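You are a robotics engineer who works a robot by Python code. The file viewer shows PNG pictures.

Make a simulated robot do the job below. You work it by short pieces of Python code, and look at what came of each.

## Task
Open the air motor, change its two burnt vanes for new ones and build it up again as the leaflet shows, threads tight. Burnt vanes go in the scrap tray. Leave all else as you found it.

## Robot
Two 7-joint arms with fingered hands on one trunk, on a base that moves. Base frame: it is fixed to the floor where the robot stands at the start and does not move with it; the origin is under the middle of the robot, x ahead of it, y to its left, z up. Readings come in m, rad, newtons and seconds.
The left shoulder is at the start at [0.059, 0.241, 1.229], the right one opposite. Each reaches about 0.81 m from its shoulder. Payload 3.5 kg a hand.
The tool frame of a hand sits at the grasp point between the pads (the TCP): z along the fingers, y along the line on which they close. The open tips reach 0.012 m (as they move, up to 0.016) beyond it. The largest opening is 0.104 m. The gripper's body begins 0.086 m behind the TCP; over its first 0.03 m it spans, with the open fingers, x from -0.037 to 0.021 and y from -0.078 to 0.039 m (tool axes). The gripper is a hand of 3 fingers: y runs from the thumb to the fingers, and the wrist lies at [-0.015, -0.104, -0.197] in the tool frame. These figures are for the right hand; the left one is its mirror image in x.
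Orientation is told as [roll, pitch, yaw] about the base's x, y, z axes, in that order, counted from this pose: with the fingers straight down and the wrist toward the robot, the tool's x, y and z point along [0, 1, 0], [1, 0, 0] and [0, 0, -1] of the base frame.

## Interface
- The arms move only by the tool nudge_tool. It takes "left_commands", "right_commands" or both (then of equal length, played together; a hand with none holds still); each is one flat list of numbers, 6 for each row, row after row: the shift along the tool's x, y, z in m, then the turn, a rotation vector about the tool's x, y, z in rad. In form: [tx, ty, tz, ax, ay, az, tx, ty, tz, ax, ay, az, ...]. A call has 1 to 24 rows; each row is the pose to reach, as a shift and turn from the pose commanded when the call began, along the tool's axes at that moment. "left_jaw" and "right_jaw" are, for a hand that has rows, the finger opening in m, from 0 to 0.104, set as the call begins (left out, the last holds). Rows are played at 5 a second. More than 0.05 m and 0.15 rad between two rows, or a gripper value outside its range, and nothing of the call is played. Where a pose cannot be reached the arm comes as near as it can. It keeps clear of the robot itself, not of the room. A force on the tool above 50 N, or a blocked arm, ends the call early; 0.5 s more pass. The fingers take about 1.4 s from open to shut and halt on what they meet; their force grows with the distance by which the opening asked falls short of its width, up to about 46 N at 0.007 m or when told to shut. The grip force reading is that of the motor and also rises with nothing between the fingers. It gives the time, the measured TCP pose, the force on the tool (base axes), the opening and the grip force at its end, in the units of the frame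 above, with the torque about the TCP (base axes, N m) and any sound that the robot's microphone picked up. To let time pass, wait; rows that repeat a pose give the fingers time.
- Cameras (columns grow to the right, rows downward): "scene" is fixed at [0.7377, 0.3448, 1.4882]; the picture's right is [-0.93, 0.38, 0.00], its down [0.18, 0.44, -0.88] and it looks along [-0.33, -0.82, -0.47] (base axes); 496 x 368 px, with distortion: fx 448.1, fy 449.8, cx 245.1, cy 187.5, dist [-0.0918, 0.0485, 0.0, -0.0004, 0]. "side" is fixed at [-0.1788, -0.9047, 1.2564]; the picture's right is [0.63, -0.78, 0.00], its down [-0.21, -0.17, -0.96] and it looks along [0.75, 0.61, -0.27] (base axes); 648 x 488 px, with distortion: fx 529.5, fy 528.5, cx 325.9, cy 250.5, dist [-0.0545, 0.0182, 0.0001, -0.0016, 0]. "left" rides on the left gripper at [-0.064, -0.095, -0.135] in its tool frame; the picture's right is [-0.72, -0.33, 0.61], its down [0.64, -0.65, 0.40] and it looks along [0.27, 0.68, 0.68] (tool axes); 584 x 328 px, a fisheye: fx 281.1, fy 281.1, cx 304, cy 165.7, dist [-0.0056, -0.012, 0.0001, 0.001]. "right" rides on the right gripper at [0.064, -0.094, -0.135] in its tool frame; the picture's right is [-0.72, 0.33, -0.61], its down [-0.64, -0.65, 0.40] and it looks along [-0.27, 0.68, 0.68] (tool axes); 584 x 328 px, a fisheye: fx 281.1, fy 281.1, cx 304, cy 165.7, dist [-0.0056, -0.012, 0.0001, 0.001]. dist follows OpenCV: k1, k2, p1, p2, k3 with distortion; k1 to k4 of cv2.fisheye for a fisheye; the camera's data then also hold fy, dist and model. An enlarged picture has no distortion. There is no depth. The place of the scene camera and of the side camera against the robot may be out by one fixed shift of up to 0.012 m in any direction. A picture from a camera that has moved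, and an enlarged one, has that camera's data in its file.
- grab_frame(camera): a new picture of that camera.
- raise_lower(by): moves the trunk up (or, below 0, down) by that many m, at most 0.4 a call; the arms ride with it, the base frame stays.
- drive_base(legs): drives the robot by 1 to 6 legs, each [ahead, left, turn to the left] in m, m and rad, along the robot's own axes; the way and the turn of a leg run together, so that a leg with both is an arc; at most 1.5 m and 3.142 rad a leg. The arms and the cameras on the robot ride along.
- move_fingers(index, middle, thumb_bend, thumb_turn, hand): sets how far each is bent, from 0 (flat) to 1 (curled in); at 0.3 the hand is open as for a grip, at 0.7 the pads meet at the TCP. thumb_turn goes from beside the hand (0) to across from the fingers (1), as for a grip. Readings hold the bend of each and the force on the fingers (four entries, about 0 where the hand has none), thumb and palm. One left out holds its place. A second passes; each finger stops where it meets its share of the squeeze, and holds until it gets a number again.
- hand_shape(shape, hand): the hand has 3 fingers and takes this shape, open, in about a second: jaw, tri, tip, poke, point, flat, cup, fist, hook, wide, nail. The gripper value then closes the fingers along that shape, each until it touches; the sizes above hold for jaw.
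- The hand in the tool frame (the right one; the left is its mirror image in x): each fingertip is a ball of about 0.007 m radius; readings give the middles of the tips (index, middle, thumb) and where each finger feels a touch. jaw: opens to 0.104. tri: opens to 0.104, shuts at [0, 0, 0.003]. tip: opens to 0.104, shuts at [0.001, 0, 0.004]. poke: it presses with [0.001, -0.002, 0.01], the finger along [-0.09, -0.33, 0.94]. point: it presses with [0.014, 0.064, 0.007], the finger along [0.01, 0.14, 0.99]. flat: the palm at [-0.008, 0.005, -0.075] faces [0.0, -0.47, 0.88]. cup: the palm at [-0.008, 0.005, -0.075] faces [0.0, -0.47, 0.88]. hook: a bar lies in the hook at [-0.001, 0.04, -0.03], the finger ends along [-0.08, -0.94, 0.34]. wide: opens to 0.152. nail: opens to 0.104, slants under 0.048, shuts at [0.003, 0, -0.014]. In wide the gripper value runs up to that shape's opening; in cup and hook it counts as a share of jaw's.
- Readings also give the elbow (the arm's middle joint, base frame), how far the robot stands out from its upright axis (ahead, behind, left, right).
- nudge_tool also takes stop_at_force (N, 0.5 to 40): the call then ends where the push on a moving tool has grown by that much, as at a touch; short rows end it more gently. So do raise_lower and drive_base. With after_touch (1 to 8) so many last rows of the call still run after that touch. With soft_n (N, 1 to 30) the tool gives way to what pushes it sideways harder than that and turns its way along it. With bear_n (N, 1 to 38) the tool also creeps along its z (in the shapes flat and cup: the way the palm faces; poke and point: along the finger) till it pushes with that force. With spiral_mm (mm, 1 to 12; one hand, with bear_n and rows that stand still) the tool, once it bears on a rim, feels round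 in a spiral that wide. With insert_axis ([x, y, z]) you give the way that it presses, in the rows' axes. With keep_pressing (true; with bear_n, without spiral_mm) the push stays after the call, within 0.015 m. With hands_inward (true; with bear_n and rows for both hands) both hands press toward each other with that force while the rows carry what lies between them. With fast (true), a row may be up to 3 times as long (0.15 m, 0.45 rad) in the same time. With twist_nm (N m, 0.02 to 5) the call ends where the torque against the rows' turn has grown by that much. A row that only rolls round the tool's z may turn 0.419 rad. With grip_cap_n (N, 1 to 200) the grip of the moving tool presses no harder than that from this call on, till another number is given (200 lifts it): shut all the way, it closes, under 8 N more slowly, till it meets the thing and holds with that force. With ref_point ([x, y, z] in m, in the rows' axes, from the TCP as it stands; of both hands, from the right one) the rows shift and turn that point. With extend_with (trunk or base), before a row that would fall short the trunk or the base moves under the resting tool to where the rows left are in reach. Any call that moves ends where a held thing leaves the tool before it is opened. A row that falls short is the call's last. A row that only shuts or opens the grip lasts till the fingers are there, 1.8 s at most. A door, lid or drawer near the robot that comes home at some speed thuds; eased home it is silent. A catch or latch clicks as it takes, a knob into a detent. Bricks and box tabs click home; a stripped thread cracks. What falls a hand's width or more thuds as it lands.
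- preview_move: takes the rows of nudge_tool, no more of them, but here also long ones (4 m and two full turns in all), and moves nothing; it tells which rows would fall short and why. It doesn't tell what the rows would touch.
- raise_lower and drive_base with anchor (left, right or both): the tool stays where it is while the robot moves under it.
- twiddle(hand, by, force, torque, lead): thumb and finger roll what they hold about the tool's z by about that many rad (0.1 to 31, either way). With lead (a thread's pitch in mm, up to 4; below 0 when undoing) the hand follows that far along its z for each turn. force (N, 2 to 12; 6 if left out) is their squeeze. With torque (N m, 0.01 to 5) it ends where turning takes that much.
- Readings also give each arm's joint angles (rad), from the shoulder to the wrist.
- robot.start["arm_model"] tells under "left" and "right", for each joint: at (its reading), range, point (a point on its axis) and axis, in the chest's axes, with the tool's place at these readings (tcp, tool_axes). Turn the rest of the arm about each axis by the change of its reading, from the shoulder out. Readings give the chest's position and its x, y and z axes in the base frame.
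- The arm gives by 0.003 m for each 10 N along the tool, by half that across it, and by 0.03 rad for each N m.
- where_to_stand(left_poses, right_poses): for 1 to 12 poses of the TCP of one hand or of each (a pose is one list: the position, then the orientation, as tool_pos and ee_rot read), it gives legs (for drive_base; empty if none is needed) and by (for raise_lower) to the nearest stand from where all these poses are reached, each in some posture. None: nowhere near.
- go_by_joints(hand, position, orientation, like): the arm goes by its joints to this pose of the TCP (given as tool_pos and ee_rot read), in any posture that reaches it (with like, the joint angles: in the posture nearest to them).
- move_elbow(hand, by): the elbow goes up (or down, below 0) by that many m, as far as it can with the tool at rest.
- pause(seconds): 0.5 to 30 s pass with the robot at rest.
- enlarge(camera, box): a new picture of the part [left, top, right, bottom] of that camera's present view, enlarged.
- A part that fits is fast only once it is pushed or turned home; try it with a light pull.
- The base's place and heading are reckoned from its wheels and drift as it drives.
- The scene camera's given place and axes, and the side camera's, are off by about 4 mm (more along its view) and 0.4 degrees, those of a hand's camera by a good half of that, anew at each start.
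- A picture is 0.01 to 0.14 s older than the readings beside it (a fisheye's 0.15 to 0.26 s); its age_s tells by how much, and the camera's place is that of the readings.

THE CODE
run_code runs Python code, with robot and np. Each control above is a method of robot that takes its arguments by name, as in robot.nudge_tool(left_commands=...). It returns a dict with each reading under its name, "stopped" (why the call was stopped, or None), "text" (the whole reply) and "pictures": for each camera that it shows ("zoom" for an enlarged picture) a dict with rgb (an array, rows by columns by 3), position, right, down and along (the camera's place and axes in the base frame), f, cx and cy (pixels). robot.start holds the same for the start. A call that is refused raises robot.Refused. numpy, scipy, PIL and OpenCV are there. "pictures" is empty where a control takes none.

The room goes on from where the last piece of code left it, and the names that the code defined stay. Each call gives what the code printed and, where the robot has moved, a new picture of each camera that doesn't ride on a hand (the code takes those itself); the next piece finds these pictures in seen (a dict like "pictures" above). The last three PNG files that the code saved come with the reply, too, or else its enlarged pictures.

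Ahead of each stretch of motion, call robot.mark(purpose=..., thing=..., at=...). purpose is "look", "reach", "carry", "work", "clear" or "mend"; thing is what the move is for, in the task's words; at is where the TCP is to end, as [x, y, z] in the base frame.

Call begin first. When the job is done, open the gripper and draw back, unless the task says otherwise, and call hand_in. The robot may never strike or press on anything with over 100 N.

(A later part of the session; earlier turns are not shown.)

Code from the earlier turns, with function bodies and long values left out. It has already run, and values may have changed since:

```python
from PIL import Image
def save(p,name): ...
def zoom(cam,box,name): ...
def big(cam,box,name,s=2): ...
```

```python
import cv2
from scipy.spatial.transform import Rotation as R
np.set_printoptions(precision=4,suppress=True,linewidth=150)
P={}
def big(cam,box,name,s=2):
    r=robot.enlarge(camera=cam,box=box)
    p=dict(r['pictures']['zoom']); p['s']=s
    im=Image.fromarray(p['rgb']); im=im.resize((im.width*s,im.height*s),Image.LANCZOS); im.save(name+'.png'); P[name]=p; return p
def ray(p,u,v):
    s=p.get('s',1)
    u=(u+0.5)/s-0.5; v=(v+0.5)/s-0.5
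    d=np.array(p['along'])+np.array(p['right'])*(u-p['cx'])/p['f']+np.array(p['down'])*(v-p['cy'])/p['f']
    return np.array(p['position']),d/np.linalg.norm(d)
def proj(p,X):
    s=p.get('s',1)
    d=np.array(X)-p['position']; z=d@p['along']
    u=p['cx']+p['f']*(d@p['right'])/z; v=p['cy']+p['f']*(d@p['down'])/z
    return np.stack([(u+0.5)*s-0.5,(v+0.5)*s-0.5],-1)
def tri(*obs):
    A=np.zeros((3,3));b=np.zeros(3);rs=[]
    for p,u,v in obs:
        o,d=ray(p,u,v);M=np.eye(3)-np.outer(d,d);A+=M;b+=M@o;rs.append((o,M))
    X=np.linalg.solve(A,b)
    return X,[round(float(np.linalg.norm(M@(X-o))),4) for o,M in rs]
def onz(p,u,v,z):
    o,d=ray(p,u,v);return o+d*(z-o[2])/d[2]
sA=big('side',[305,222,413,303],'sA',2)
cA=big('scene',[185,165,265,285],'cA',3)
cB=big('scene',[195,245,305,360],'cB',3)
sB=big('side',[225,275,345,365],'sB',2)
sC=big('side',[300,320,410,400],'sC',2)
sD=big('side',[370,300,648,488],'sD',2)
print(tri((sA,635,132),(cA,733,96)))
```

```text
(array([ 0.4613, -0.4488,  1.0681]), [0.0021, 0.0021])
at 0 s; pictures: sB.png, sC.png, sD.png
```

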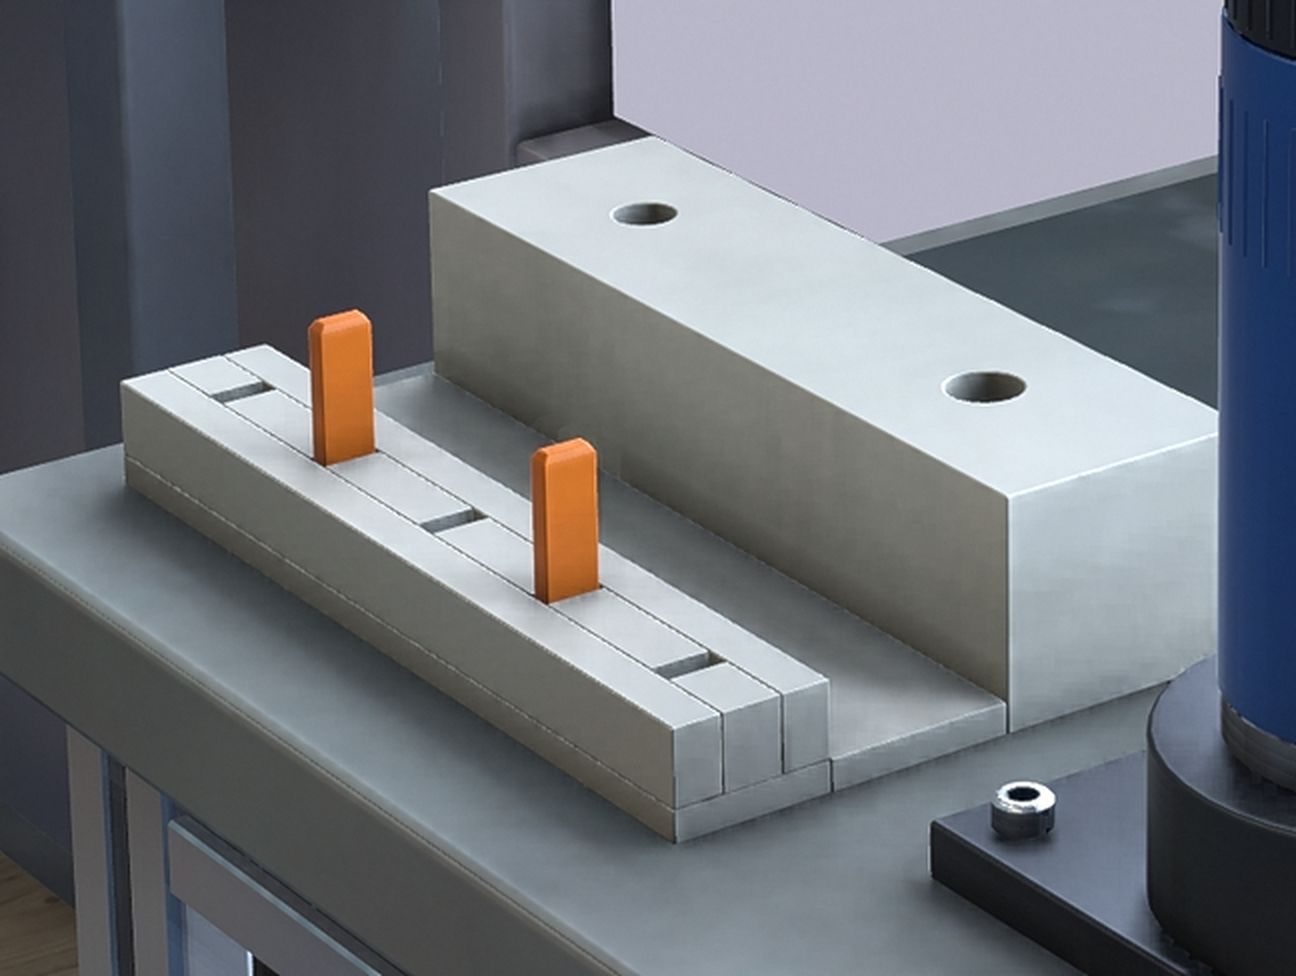

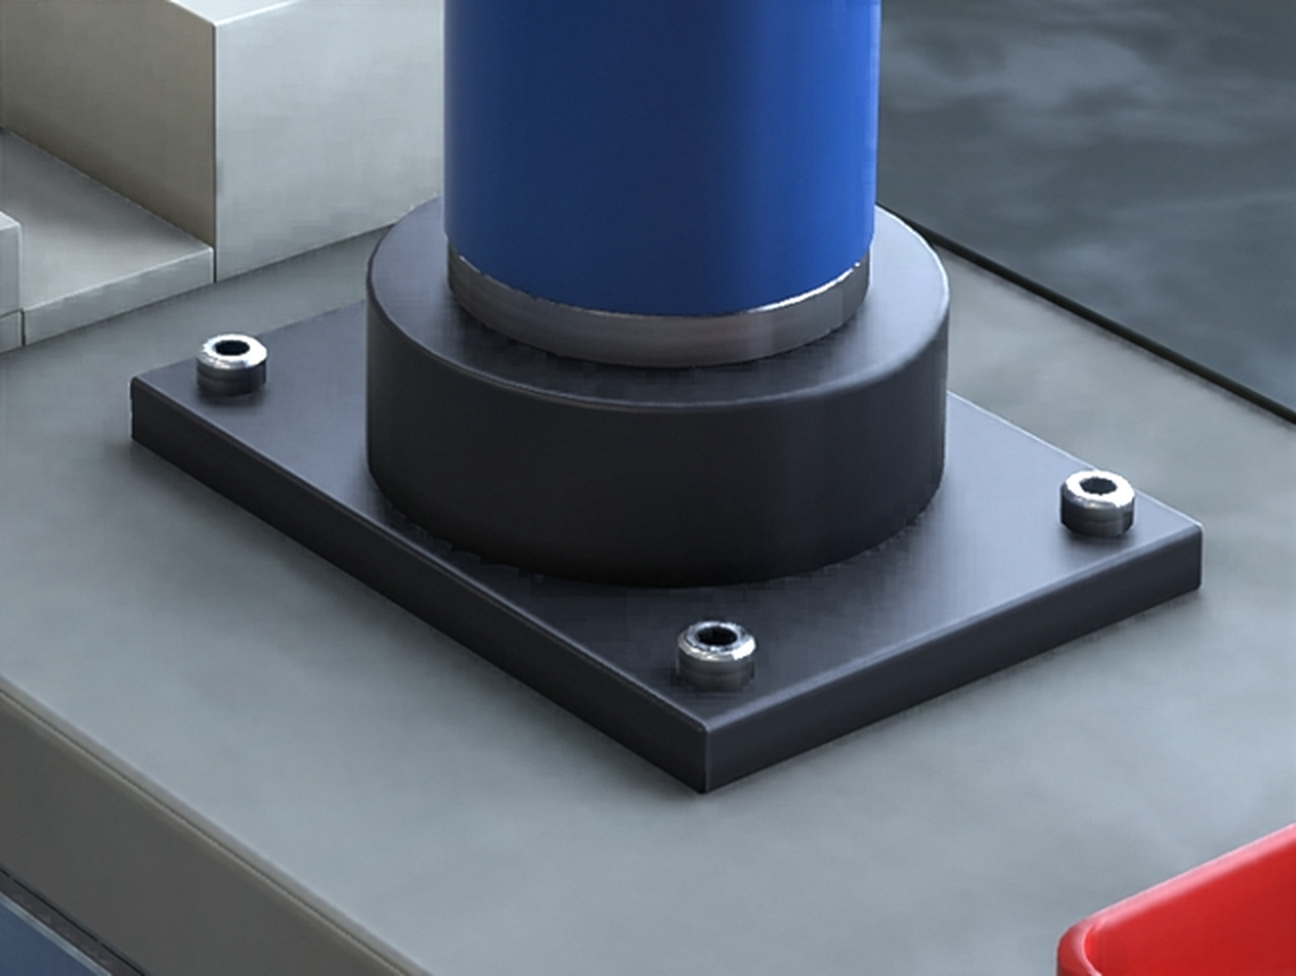

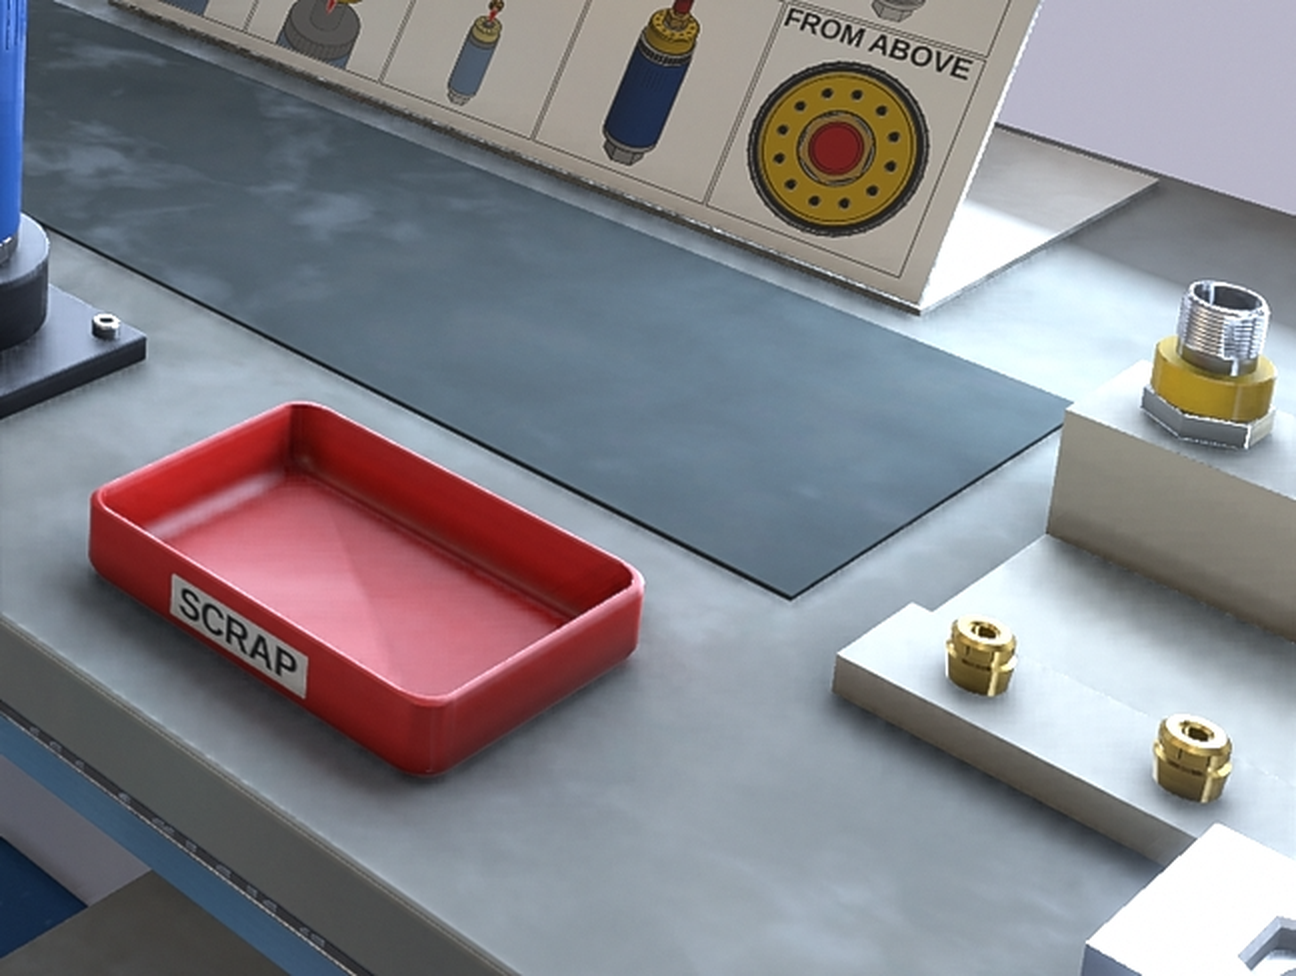

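```python
pts={
'hole_far':tri((sB,644,213),(cB,556,711)),
'hole_near':tri((sB,984,386),(cB,493,356)),
'vaneA_top':tri((sB,340,316),(cB,916,584)),
'vaneB_top':tri((sB,564,444),(cB,848,347)),
'slot1':tri((sB,242,392),(cB,951,812)),
'slot3':tri((sB,453,521),(cB,879,556)),
'slot5':tri((sB,688,665),(cB,817,332)),
'rackc1':tri((sB,122,382),(cB,1046,877)),
'rackc2':tri((sB,673,728),(cB,866,276)),
'blk1':tri((sB,430,191),(cB,709,830)),
'blk2':tri((sB,655,136),(cB,451,862)),
'blk3':tri((sB,1008,497),(cB,584,229)),
'screw1':tri((sC,232,347),(cA,917,922)),
'screw3':tri((sC,1097,485),(cA,597,704)),
'platec1':tri((sC,133,440),(cA,966,988)),
'matc':tri((sD,792,596),(cA,358,334)),
'rackbot':tri((sB,126,483),(cB,1044,946)),
}
for k,v in pts.items(): print(k,v)
```

```text
hole_far (array([ 0.5332, -0.2229,  0.8939]), [0.0025, 0.0025])
hole_near (array([ 0.5094, -0.3247,  0.8937]), [0.0028, 0.0028])
vaneA_top (array([ 0.4561, -0.2247,  0.8975]), [0.003, 0.003])
vaneB_top (array([ 0.4396, -0.2946,  0.8976]), [0.0031, 0.0031])
slot1 (array([ 0.4639, -0.1901,  0.872 ]), [0.003, 0.003])
slot3 (array([ 0.4476, -0.2598,  0.8718]), [0.003, 0.003])
slot5 (array([ 0.431 , -0.3297,  0.8719]), [0.0032, 0.0032])
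rackc1 (array([ 0.454 , -0.1691,  0.8715]), [0.0028, 0.0028])
rackc2 (array([ 0.4128, -0.3435,  0.8717]), [0.0033, 0.0033])
blk1 (array([ 0.5172, -0.1841,  0.8937]), [0.0028, 0.0028])
blk2 (array([ 0.5647, -0.1952,  0.8938]), [0.002, 0.002])
blk3 (array([ 0.4761, -0.3578,  0.8934]), [0.0027, 0.0027])
screw1 (array([ 0.4377, -0.3933,  0.8668]), [0.003, 0.003])
screw3 (array([ 0.481 , -0.5093,  0.8663]), [0.0032, 0.0032])
platec1 (array([ 0.4292, -0.3824,  0.8523]), [0.0032, 0.0032])
matc (array([ 0.4827, -0.7442,  0.8528]), [0.003, 0.003])
rackbot (array([ 0.4533, -0.1697,  0.8524]), [0.0028, 0.0028])
at 0 s; pictures: none, as the robot has not moved
```

```python
import time
def grab(cam,name,s=2):
    r=robot.grab_frame(camera=cam); p=dict(r['pictures'][cam]); p['s']=s
    im=Image.fromarray(p['rgb']); im=im.resize((im.width*s,im.height*s),Image.LANCZOS); im.save(name+'.png'); P[name]=p; return p
p=grab('right','r0'); print({k:v for k,v in p.items() if k!='rgb'})
p=grab('left','l0')
```

```text
{'position': array([ 0.235 , -0.2842,  1.3628]), 'right': array([ 0.3256, -0.7197,  0.6132]), 'down': array([-0.6538, -0.6399, -0.4037]), 'along': array([ 0.683 , -0.2695, -0.6789]), 'f': 281.1, 'cx': 304.0, 'cy': 165.7, 'fy': 281.1, 'dist': array([-0.0056, -0.012 ,  0.0001,  0.001 ]), 'model': 'fisheye', 'age_s': 0.2, 's': 2}
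at 0 s; pictures: r0.png, l0.png
```

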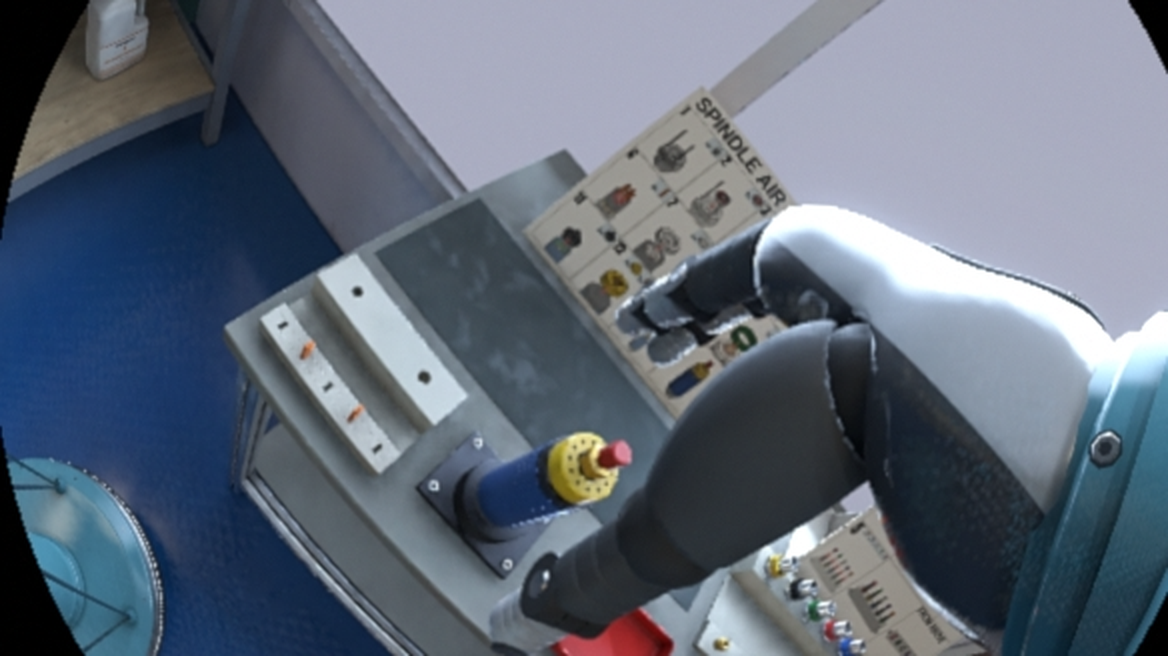

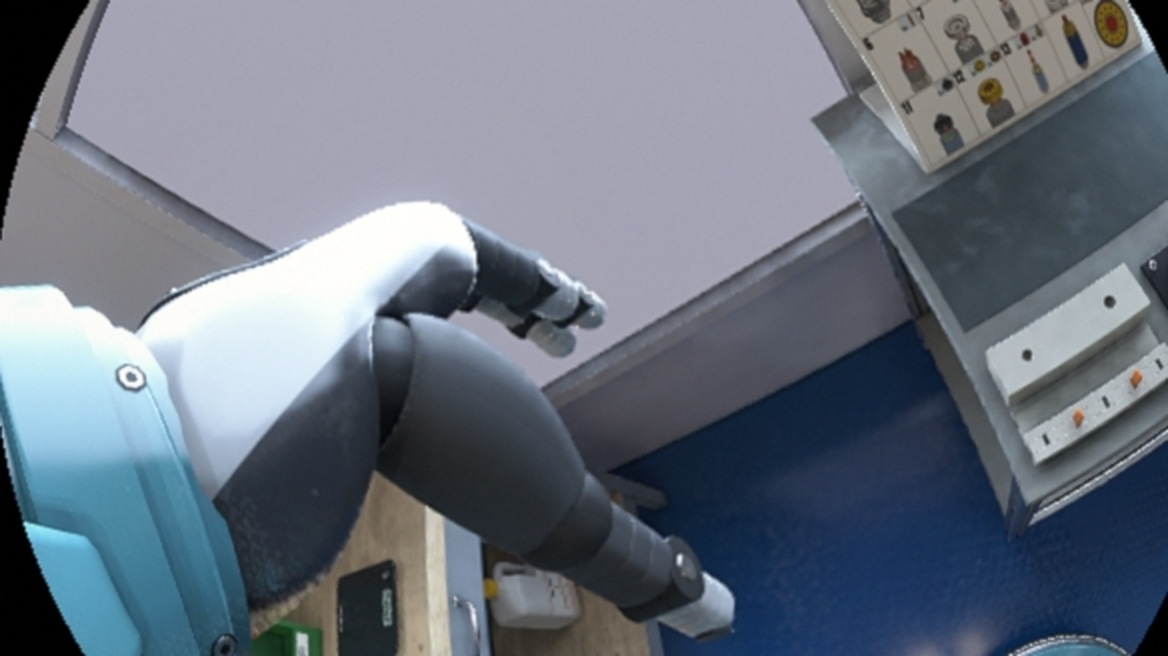

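```python
rA=big('right',[115,115,245,245],'rA',3)
rB=big('right',[200,200,330,295],'rB',3)
lA=big('left',[480,120,584,240],'lA',3)
print({k:v for k,v in rA.items() if k!='rgb'})
```

```text
{'position': array([ 0.235 , -0.2842,  1.3628]), 'right': array([ 0.3256, -0.7197,  0.6132]), 'down': array([-0.6538, -0.6399, -0.4037]), 'along': array([ 0.683 , -0.2695, -0.6789]), 'f': 944.3, 'cx': 785.0, 'cy': 230.1, 'age_s': 0.2, 's': 3}
at 0 s; pictures: rA.png, rB.png, lA.png
```

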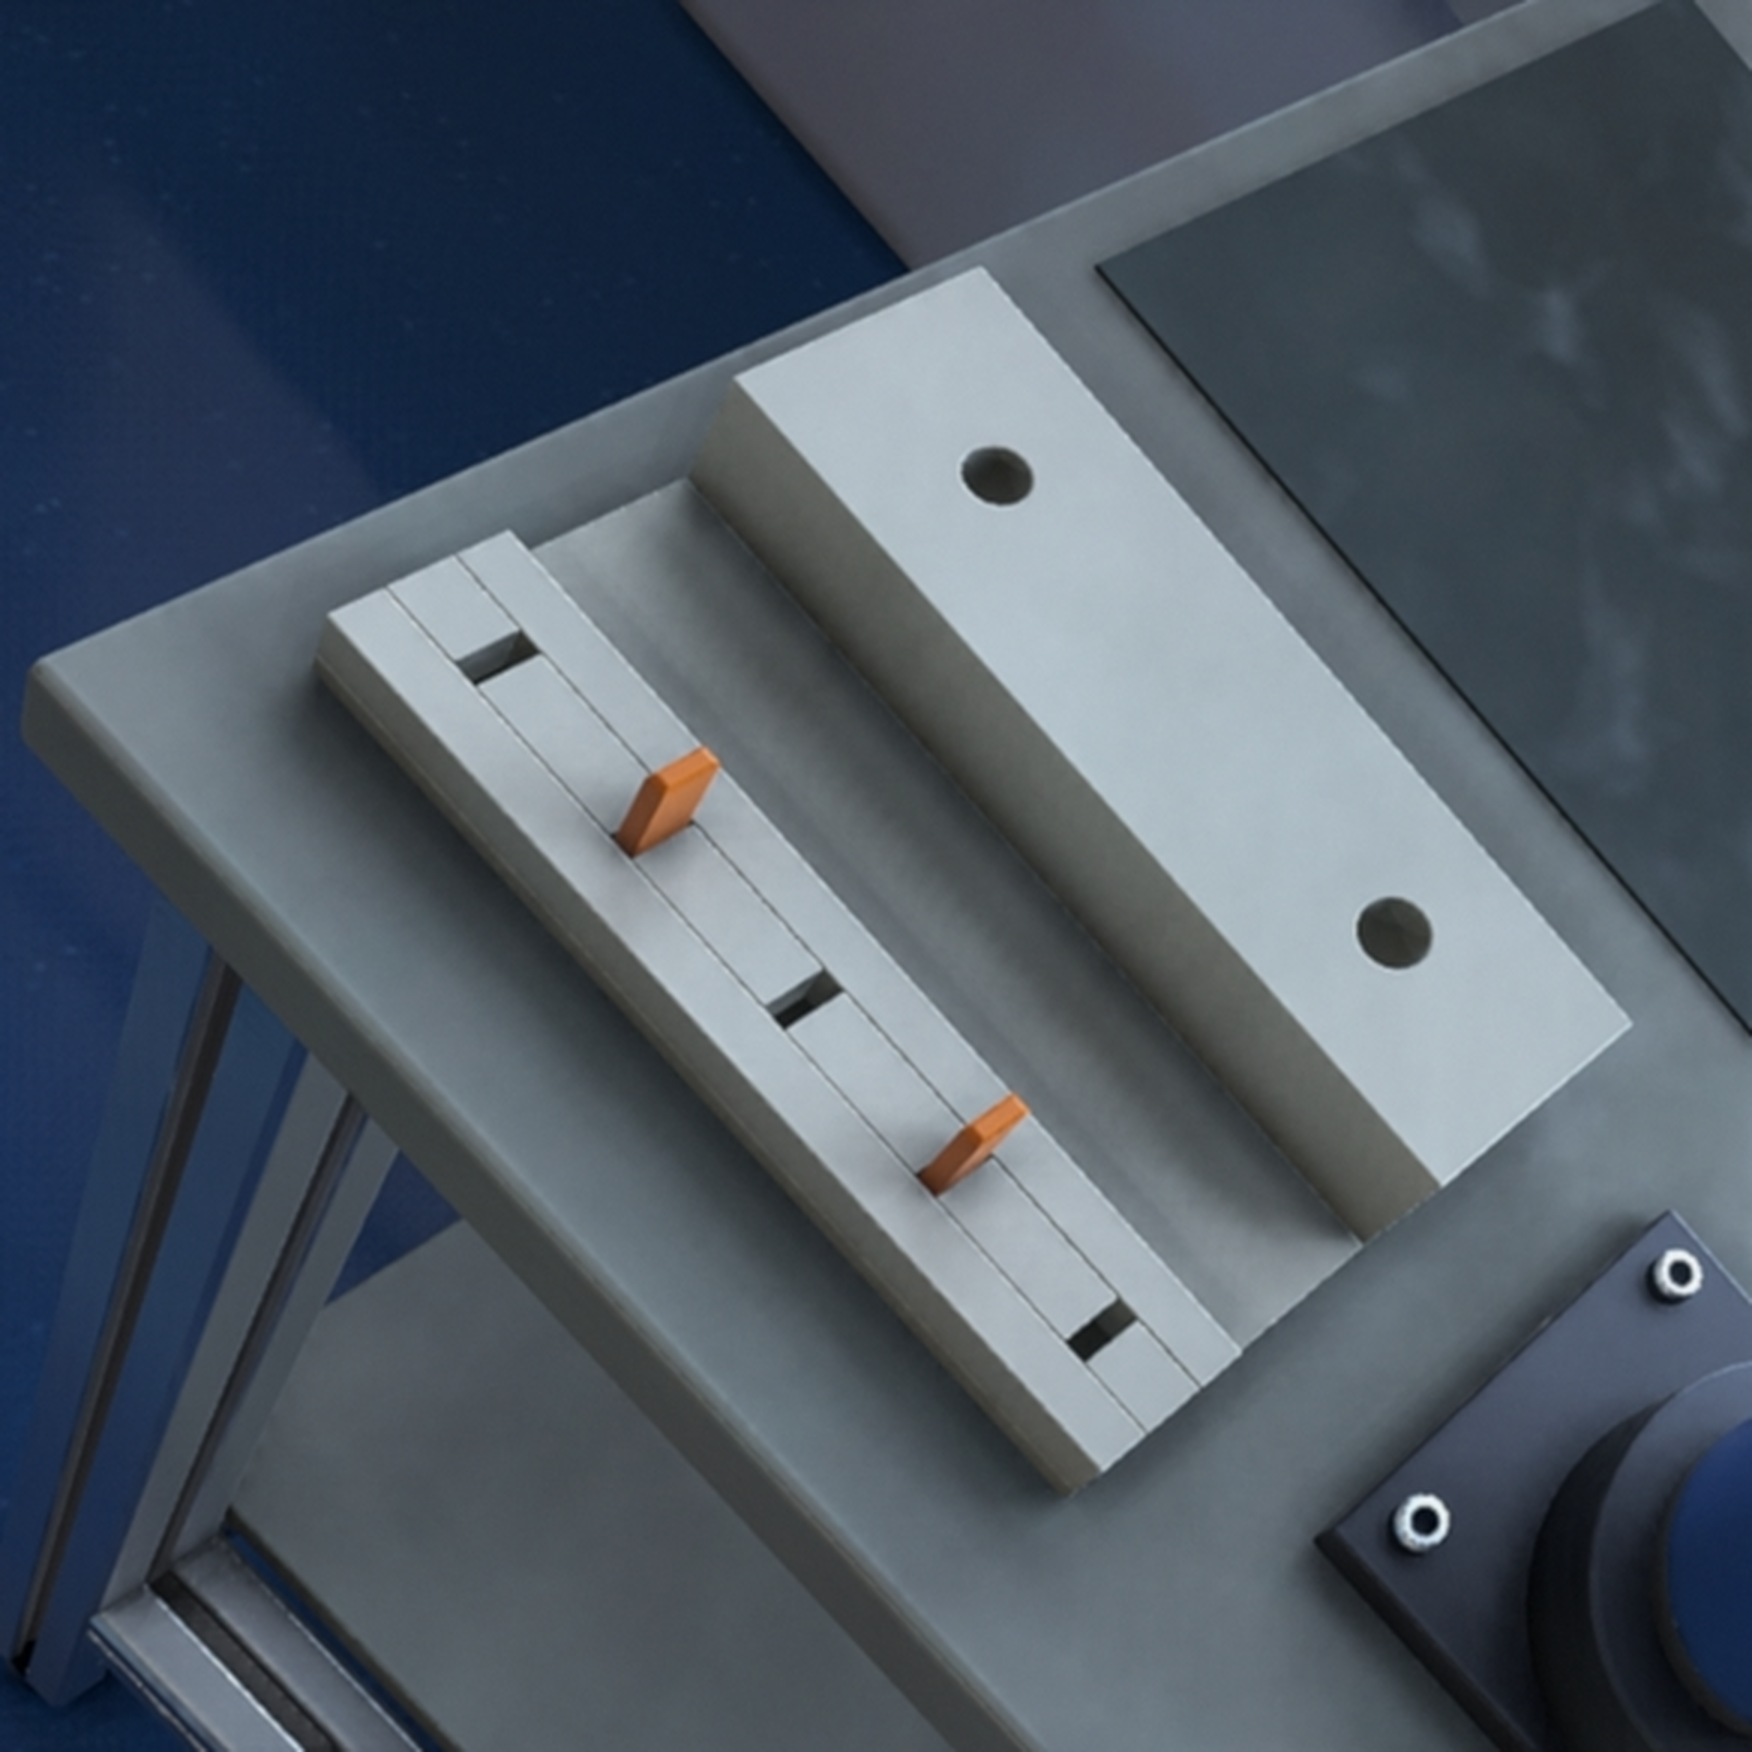

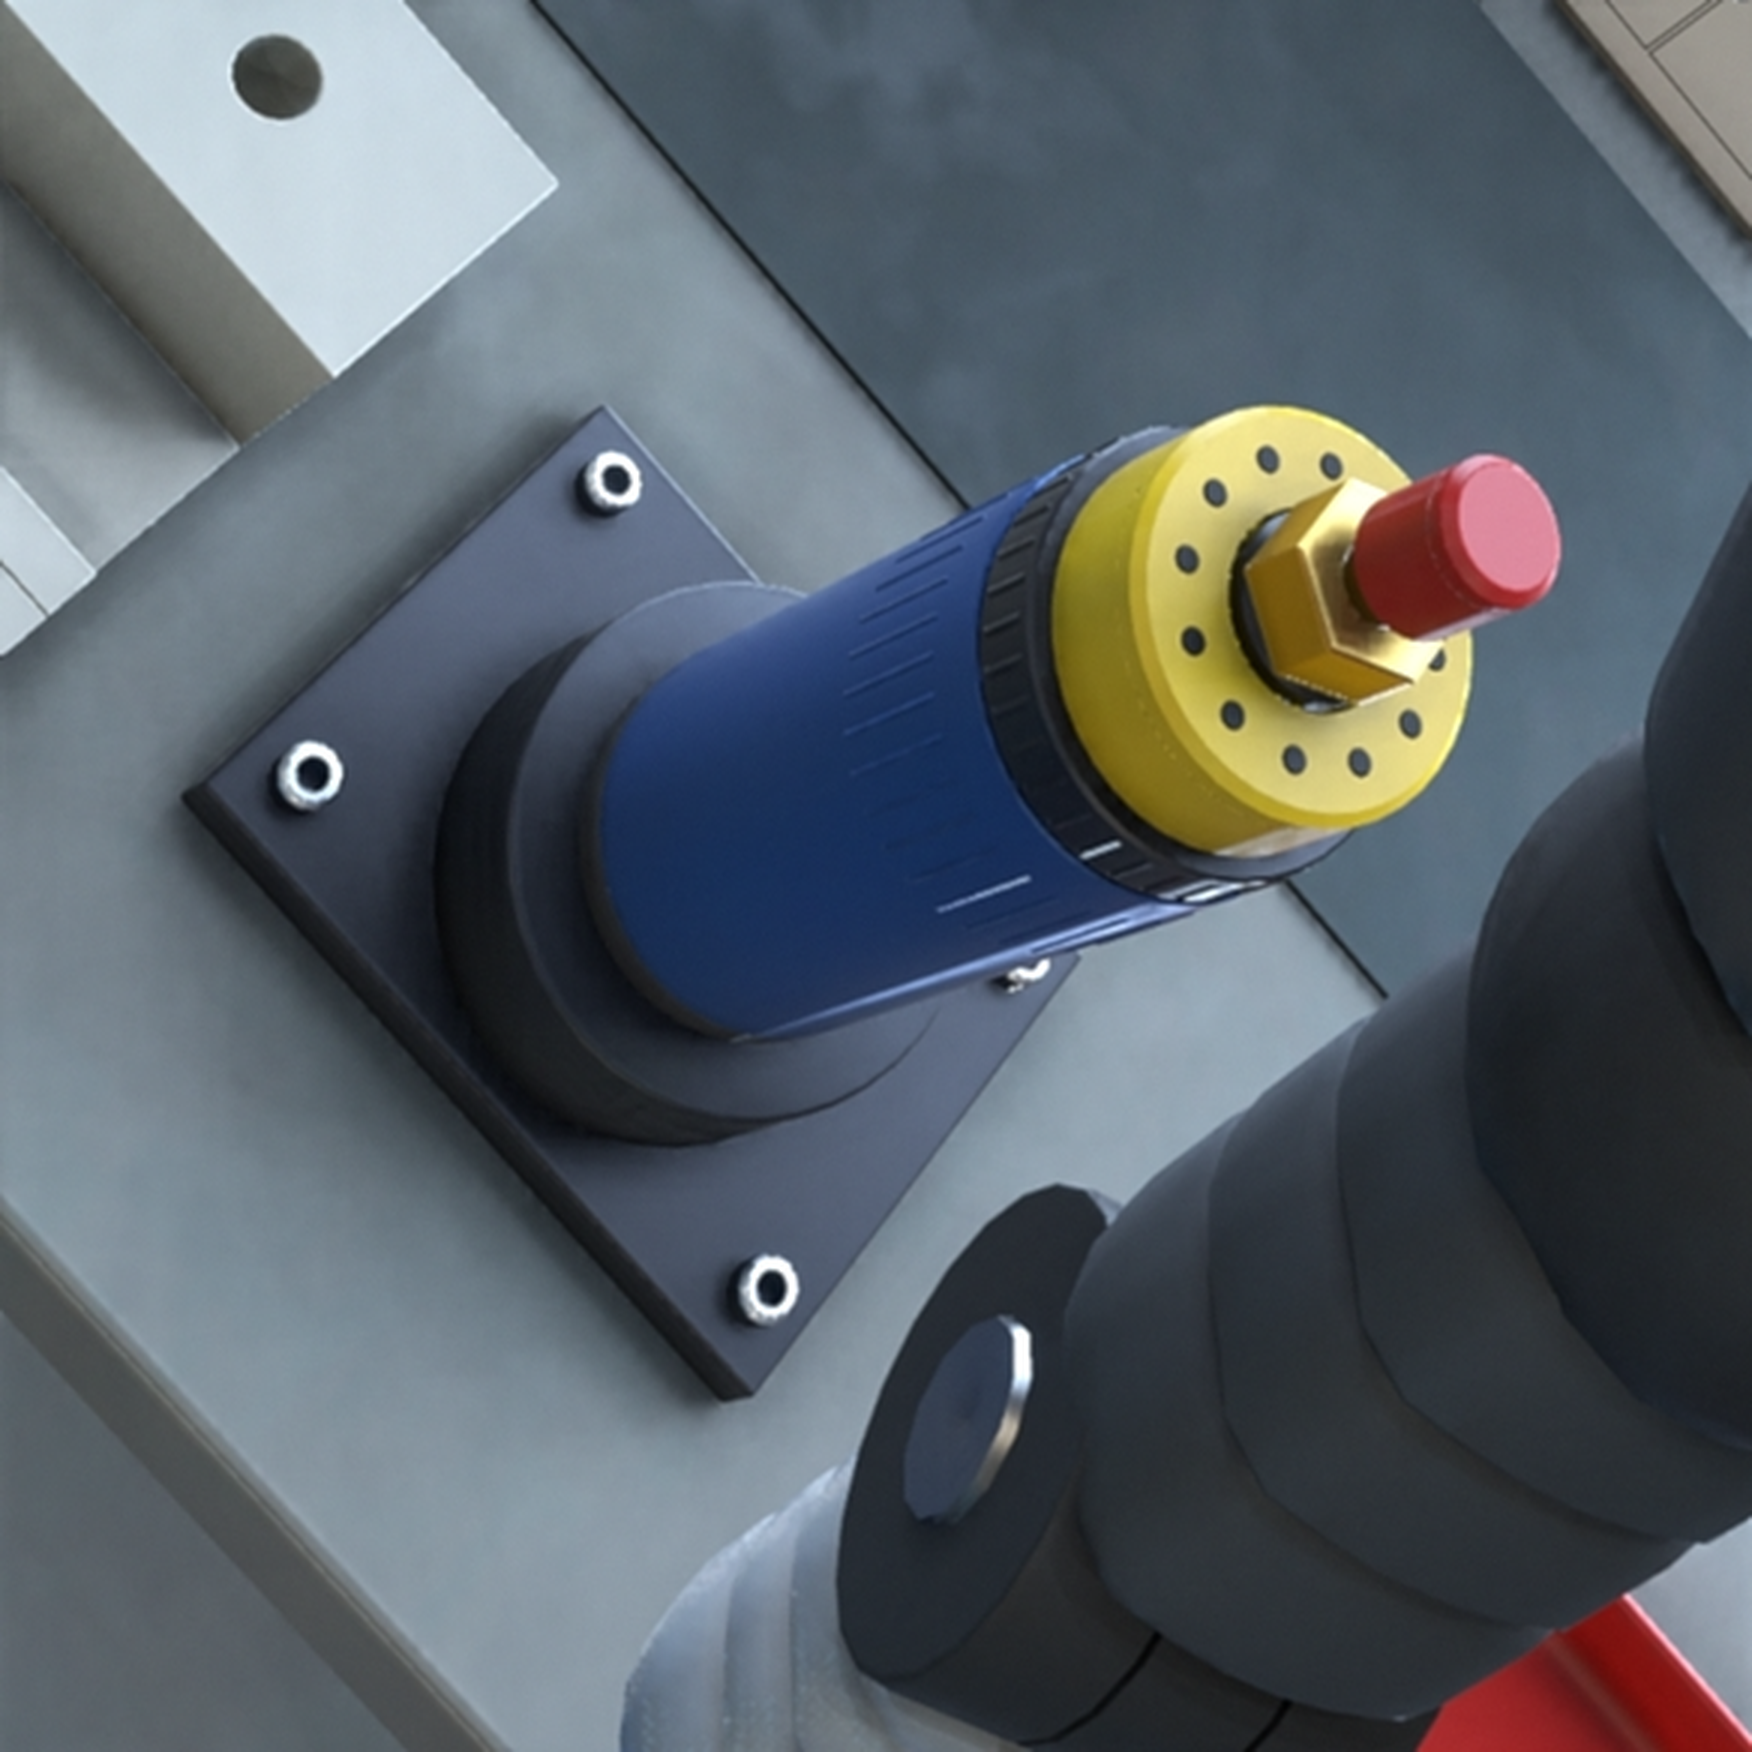

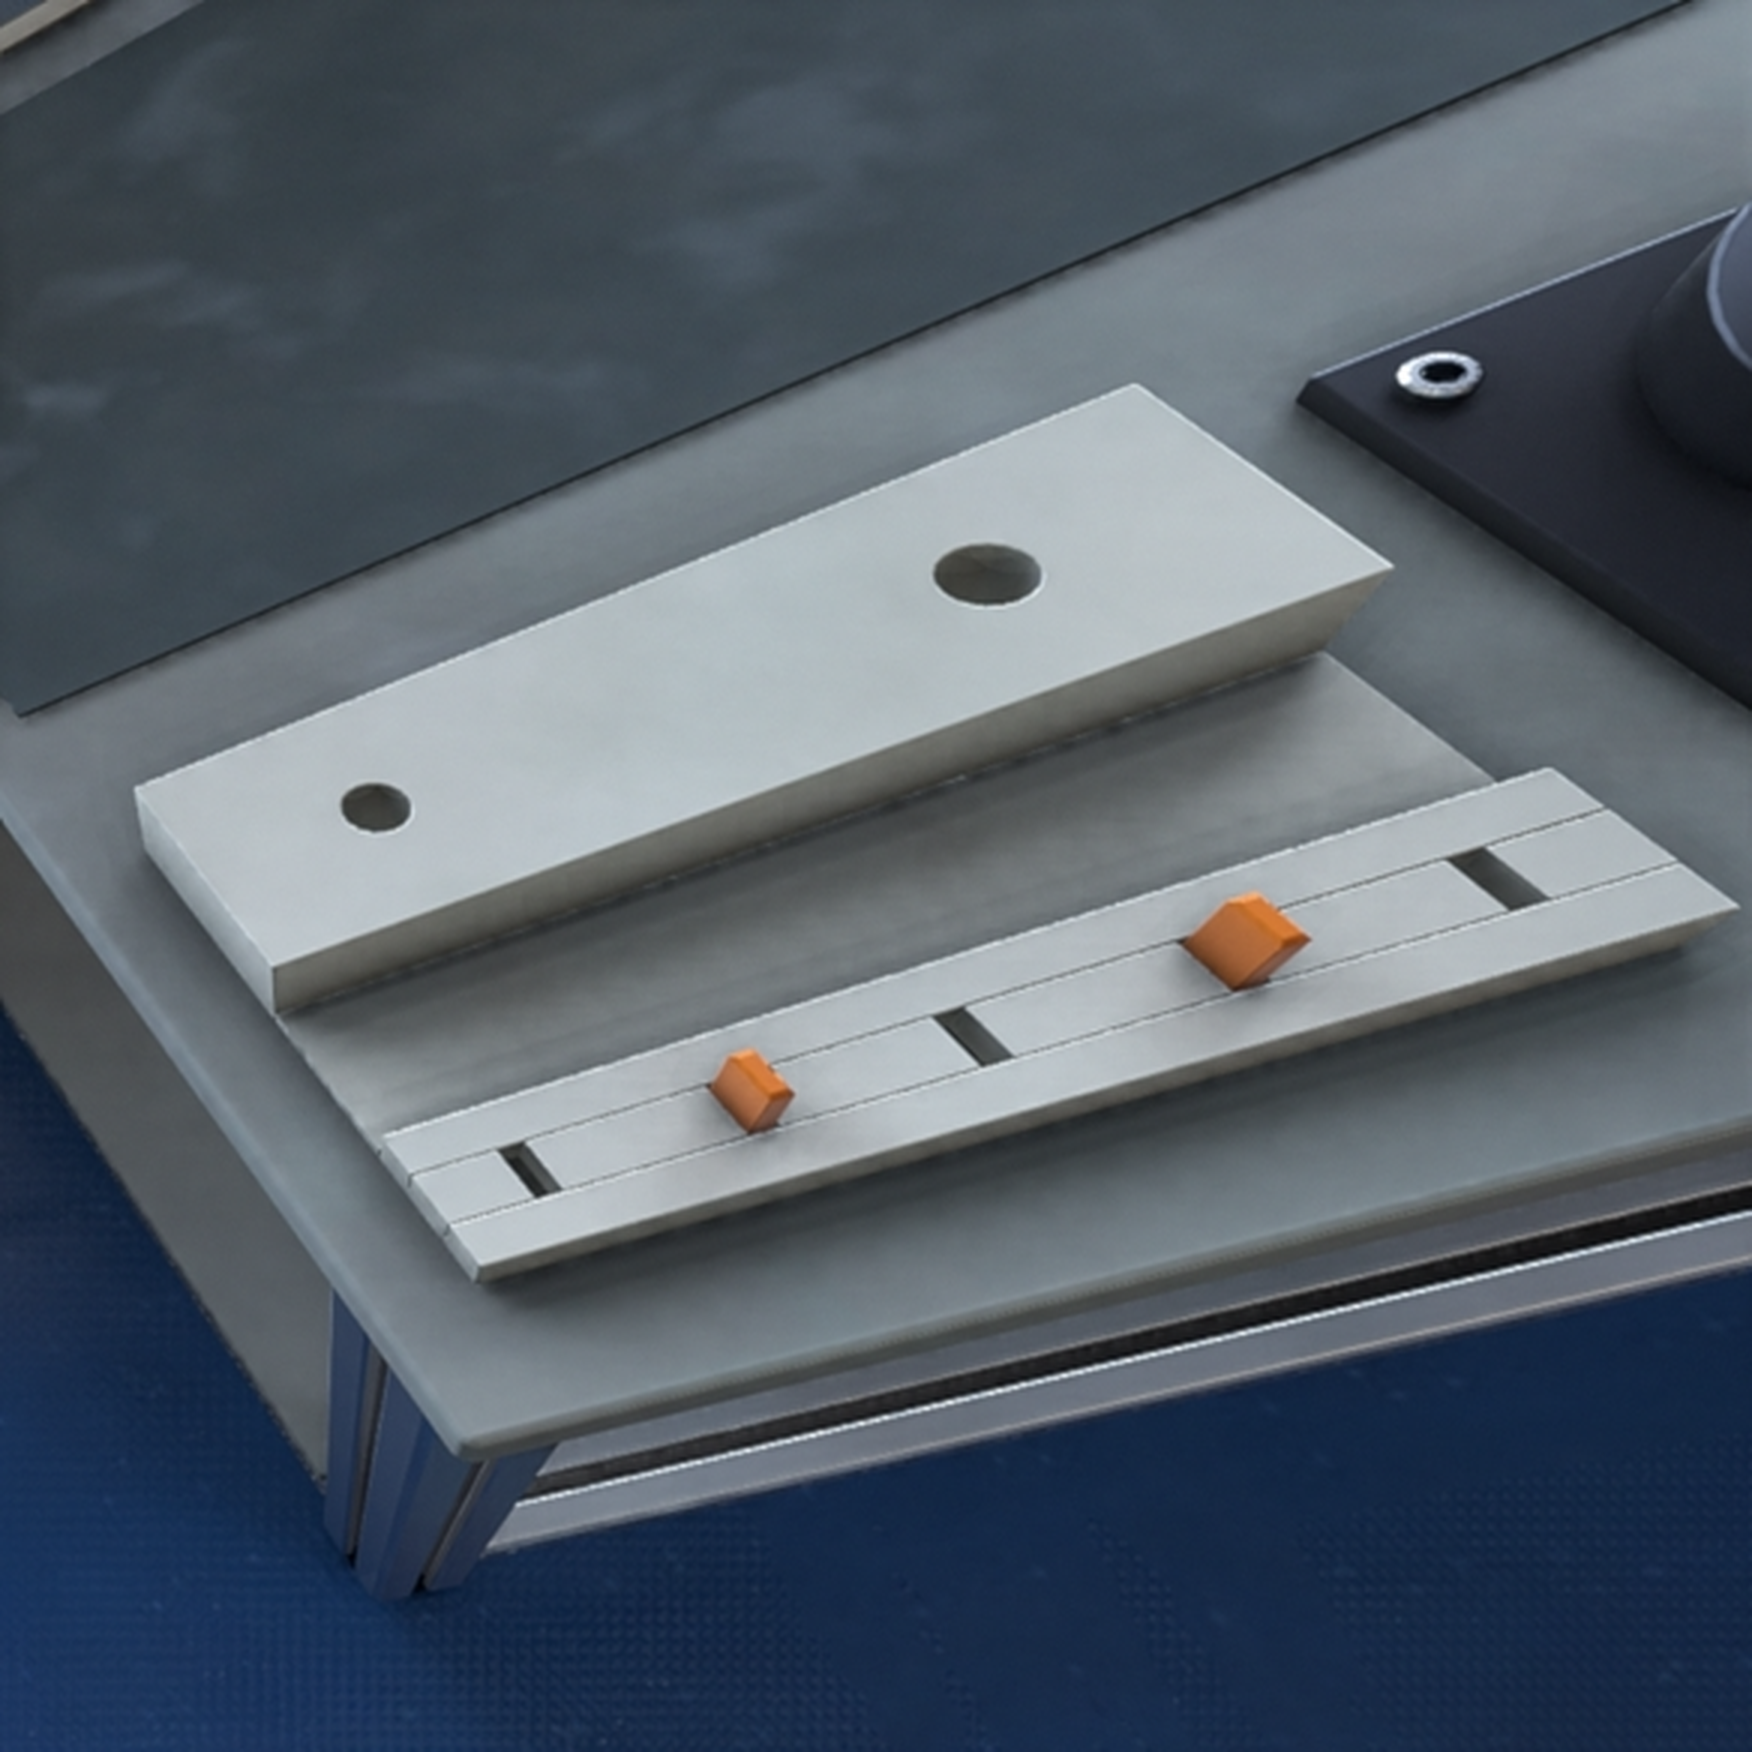

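```python
from scipy.optimize import least_squares
OBS=[] # (point name, cam name, picture, u, v)
def add(cam,p,d):
    q={k:v for k,v in p.items() if k!='rgb'}
    for k,(u,v) in d.items(): OBS.append((k,cam,q,u,v))
add('side',sB,dict(hf=(644,213),hn=(984,386),vA=(340,316),vB=(564,444),s1=(242,392),s3=(453,521),s5=(688,665),r1=(122,382),r2=(673,728),r3=(829,681),r4=(268,345),b1=(430,191),b2=(655,136),b3=(1008,497),sc1=(1024,793)))
add('side',sC,dict(sc1=(232,347),sc2=(716,634),sc3=(1097,485)))
add('side',sA,dict(cap=(635,132)))
add('scene',cB,dict(hf=(556,711),hn=(493,356),vA=(916,584),vB=(848,347),s1=(951,812),s3=(879,556),s5=(817,332),r1=(1046,877),r2=(866,276),r3=(738,289),r4=(895,894),b1=(709,830),b2=(451,862),b3=(584,229),b4=(362,253),sc1=(683,191),sc4=(395,221)))
add('scene',cA,dict(cap=(733,96),sc1=(917,922),sc3=(597,704),sc4=(637,950)))
add('right',rA,dict(hf=(997,476),hn=(1395,933),vA=(684,766),vB=(1000,1119),s1=(498,657),s3=(805,999),s5=(1102,1328),r1=(329,615),r2=(1101,1471),r3=(1242,1352),r4=(510,530),b1=(735,378),b2=(981,266),b3=(1441,1186),b4=(1632,1023),sc1=(1425,1521),sc4=(1680,1273)))
add('right',rB,dict(hn=(277,77),b3=(335,377),b4=(559,183),sc1=(313,773),sc4=(615,480),sc2=(771,1288),cap=(1505,528)))
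add('left',lA,dict(hf=(376,807),hn=(987,574),vA=(769,1074),vB=(1279,916),s1=(530,1168),s3=(973,1036),s5=(1499,878),r1=(477,1269),r2=(1740,907),r3=(1549,768),r4=(385,1136),b1=(273,967),b2=(135,790),b3=(1393,566),b4=(1135,383),sc4=(1443,373)))
CAMS=['side','scene','right','left']
CAL={c:np.zeros(6) for c in CAMS}
def corr(p,c,x=None):
    x=CAL[c] if x is None else x
    A=np.stack([p['right'],p['down'],p['along']],1)
    U,_,Vt=np.linalg.svd(A);A=U@Vt
    q=dict(p); q['position']=np.array(p['position'])+A@x[:3]
    B=A@R.from_rotvec(x[3:]).as_matrix()
    q['right'],q['down'],q['along']=B[:,0],B[:,1],B[:,2]
    return q
PT={}
def bundle(extra=None,verbose=True):
    names=sorted({o[0] for o in OBS})
    X0=[]
    for n in names:
        if n in PT: X0.append(PT[n])
        else: X0.append(tri(*[(corr(o[2],o[1]),o[3],o[4]) for o in OBS if o[0]==n])[0])
    x0=np.concatenate([np.concatenate([CAL[c] for c in CAMS]),np.zeros(3),np.ravel(X0)])
    def res(x,split=False):
        cal={c:x[6*i:6*i+6] for i,c in enumerate(CAMS)}; sh=x[24:27]
        X={n:x[27+3*i:30+3*i] for i,n in enumerate(names)}
        r=[];cache={}
        for n,c,p,u,v in OBS:
            if id(p) not in cache: cache[id(p)]=corr(p,c,cal[c])
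            r+=list((proj(cache[id(p)],X[n])-[u,v])/(0.7*p['s']))
        ro=np.array(r)
        for c,p in(('side',sA),('scene',cA)):
            A=np.stack([p['right'],p['down'],p['along']],1)
            r+=list((cal[c][:3]-A.T@sh)/[.0025,.0025,.004])+list(cal[c][3:]/0.005)
        r+=list(sh/0.006)
        for c in('right','left'): r+=list(cal[c][:3]/0.0015)+list(cal[c][3:]/0.003)
        for g in(['s1','s3','s5','r1','r2','r3','r4'],['b1','b2','b3','b4','hf','hn'],['sc1','sc2','sc3','sc4']):
            z=np.array([X[n][2] for n in g]); r+=list((z-z.mean())/0.0001)
        m=np.mean([X[n] for n in['sc1','sc2','sc3','sc4']],0)
        r+=list((m-X['cap'])[:2]/0.0005)
        if extra: r+=list(extra(X,cal))
        if split: return ro,cal,X
        return np.array(r)
    s=least_squares(res,x0,x_scale=1e-3,loss='soft_l1')
    ro,cal,X=res(s.x,True); CAL.update(cal); PT.update(X)
    if verbose:
        print('rms',np.sqrt(np.mean(ro**2)),'max',np.abs(ro).max())
        for c in CAMS: print(c,cal[c])
bundle()
for k,v in PT.items(): print(k,v)
print(np.mean([PT[n] for n in['sc1','sc2','sc3','sc4']],0))
```

```text
rms 0.47247426671298537 max 1.3248124989159007
side [-0.0062 -0.0026 -0.0045 -0.0007 -0.0001 -0.0011]
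scene [ 0.0084 -0.0056 -0.0059 -0.0033  0.0057  0.003 ]
right [-0.0008 -0.0005  0.0014  0.0044 -0.0003  0.0049]
left [ 0.0003 -0.0004 -0.0014 -0.0007  0.0047 -0.0013]
b1 [ 0.508  -0.1804  0.8961]
b2 [ 0.5558 -0.1918  0.8962]
b3 [ 0.4662 -0.3548  0.8961]
b4 [ 0.5143 -0.3662  0.8962]
cap [ 0.4489 -0.4482  1.0712]
hf [ 0.5238 -0.2198  0.8962]
hn [ 0.4995 -0.3218  0.8962]
r1 [ 0.4451 -0.1649  0.874 ]
r2 [ 0.4031 -0.3396  0.8741]
r3 [ 0.4318 -0.3466  0.874 ]
r4 [ 0.4736 -0.1722  0.8741]
s1 [ 0.455  -0.1858  0.8741]
s3 [ 0.4383 -0.2559  0.8741]
s5 [ 0.4215 -0.3258  0.8741]
sc1 [ 0.4277 -0.39    0.8694]
sc2 [ 0.4036 -0.4909  0.8695]
sc3 [ 0.4697 -0.5065  0.8694]
sc4 [ 0.4936 -0.4057  0.8694]
vA [ 0.4464 -0.2209  0.9   ]
vB [ 0.4297 -0.2911  0.9002]
[ 0.4486 -0.4483  0.8694]
at 0 s; pictures: none, as the robot has not moved
```

```python
AX=np.array([0.4487,-0.4483])
def rad_at(p,u,v,ax=None):
    ax=AX if ax is None else ax
    o,d=ray(p,u,v); t=((ax-o[:2])@d[:2])/(d[:2]@d[:2]); X=o+t*d
    n=np.array([d[1],-d[0]]);n/=np.linalg.norm(n)
    return round(float((X[:2]-ax)@n),4),round(float(X[2]),4)
def front_z(p,u,v,r,ax=None):
    ax=AX if ax is None else ax
    o,d=ray(p,u,v); a=d[:2]@d[:2]; b=2*(o[:2]-ax)@d[:2]; c=(o[:2]-ax)@(o[:2]-ax)-r*r
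    t=(-b-np.sqrt(b*b-4*a*c))/(2*a); return round(float((o+t*d)[2]),4)
a=corr(sA,'side'); c_=corr(sC,'side')
for n,(u1,u2,v) in dict(red=(563,705,220),stem=(585,677,300),yellow=(427,832,500),rear=(399,855,610),hous=(395,853,740)).items(): print(n,rad_at(a,u1,v),rad_at(a,u2,v))
print('hous',rad_at(c_,443,200),rad_at(c_,876,200),'flange',rad_at(c_,448,275),rad_at(c_,871,275),'holder',rad_at(c_,367,350),rad_at(c_,947,350))
print('red bot',front_z(a,633,287,.009),'hex top',front_z(a,654,343,.012),'hex bot',front_z(a,654,425,.012),'yel top',front_z(a,630,475,.023),'yel bot',front_z(a,628,622,.025),'rear top',front_z(a,628,640,.0275),'rear bot',front_z(a,626,722,.028))
print('hous bot',front_z(c_,660,316,.028),'flange bot',front_z(c_,660,368,.0275),'holder top',front_z(c_,660,408,.037))
d=corr(sD,'side'); b=corr(sB,'side')
print('table',tri((b,126,483),(corr(cB,'scene'),1044,946)),tri((c_,133,440),(corr(cA,'scene'),966,988)),tri((d,792,596),(corr(cA,'scene'),358,334)))
TZ=0.855
print('mat',onz(d,792,596,TZ+.001),onz(d,1073,403,TZ+.001),onz(corr(rA,'right'),1096,266,TZ+.001),onz(corr(rA,'right'),1690,0,TZ+.001))
print('leaflet',onz(d,920,312,TZ),onz(d,110,3,TZ))
print('tray',[onz(d,u,v,TZ+.022) for u,v in[(92,497),(302,402),(643,580),(430,705)]])
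```

```text
red (-0.0089, 1.0597) (0.0091, 1.06)
stem (-0.0059, 1.0492) (0.0057, 1.0494)
yellow (-0.0258, 1.0224) (0.026, 1.0235)
rear (-0.0293, 1.0076) (0.0293, 1.0089)
hous (-0.0297, 0.9899) (0.0296, 0.9912)
hous (-0.0294, 0.9011) (0.0295, 0.9029) flange (-0.0286, 0.89) (0.0291, 0.8918) holder (-0.0397, 0.8788) (0.0397, 0.8814)
red bot 1.0534 hex top 1.0469 hex bot 1.0362 yel top 1.033 yel bot 1.0144 rear top 1.0129 rear bot 1.0022
hous bot 0.8977 flange bot 0.89 holder top 0.8889
table (array([ 0.4445, -0.1653,  0.8546]), [0.0001, 0.0001]) (array([ 0.4191, -0.3789,  0.8548]), [0.0, 0.0]) (array([ 0.4705, -0.7411,  0.8565]), [0.0003, 0.0003])
mat [ 0.4718 -0.741   0.856 ] [ 0.6478 -0.7785  0.856 ] [ 0.6007 -0.1978  0.856 ] [ 0.7754 -0.2422  0.856 ]
leaflet [ 0.6875 -0.7193  0.855 ] [ 0.7835 -0.3122  0.855 ]
tray [array([ 0.358 , -0.5715,  0.877 ]), array([ 0.4486, -0.5931,  0.877 ]), array([ 0.4192, -0.7145,  0.877 ]), array([ 0.3287, -0.6927,  0.877 ])]
at 0 s; pictures: none, as the robot has not moved
```

```python
R0=np.array([[0,1,0],[1,0,0],[0,0,-1.]])
def rot(rpy): return R.from_euler('xyz',rpy).as_matrix()@R0
def rpy(M): return R.from_matrix(M@R0.T).as_euler('xyz')
def Y(yaw): return rot([0,0,yaw])
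LAST=dict(robot.start)
CMD={h:[np.array(LAST[h+'_tool_pos']),rot(LAST[h+'_ee_rot'])] for h in('left','right')}
CMD['right'][1]=Y(0)
def rows_for(poses,h='right'):
    p0,M0=CMD[h]; out=[]
    for p,M in poses: out+=list(M0.T@(np.array(p)-p0))+list(R.from_matrix(M0.T@M).as_rotvec())
    return [float(x) for x in out]
def prev(poses,h='right'):
    r=robot.preview_move(**{h+'_commands':rows_for(poses,h)}); return r
for sg in(-1,1):
    poses=[([*AX,1.10],Y(0))]+[([*AX,1.003],Y(sg*a)) for a in np.arange(0,3.01,0.25)]
    print(prev(poses)['text'])
```

```text
every row is in reach
right fingertips at the last pose, as now bent (base frame): [[0.393, -0.462, 1.001], [0.39, -0.446, 1.0], [0.508, -0.44, 1.002]]
every row is in reach
right fingertips at the last pose, as now bent (base frame): [[0.391, -0.446, 1.001], [0.393, -0.429, 1.0], [0.508, -0.456, 1.002]]
at 0 s; pictures: scene, side
```

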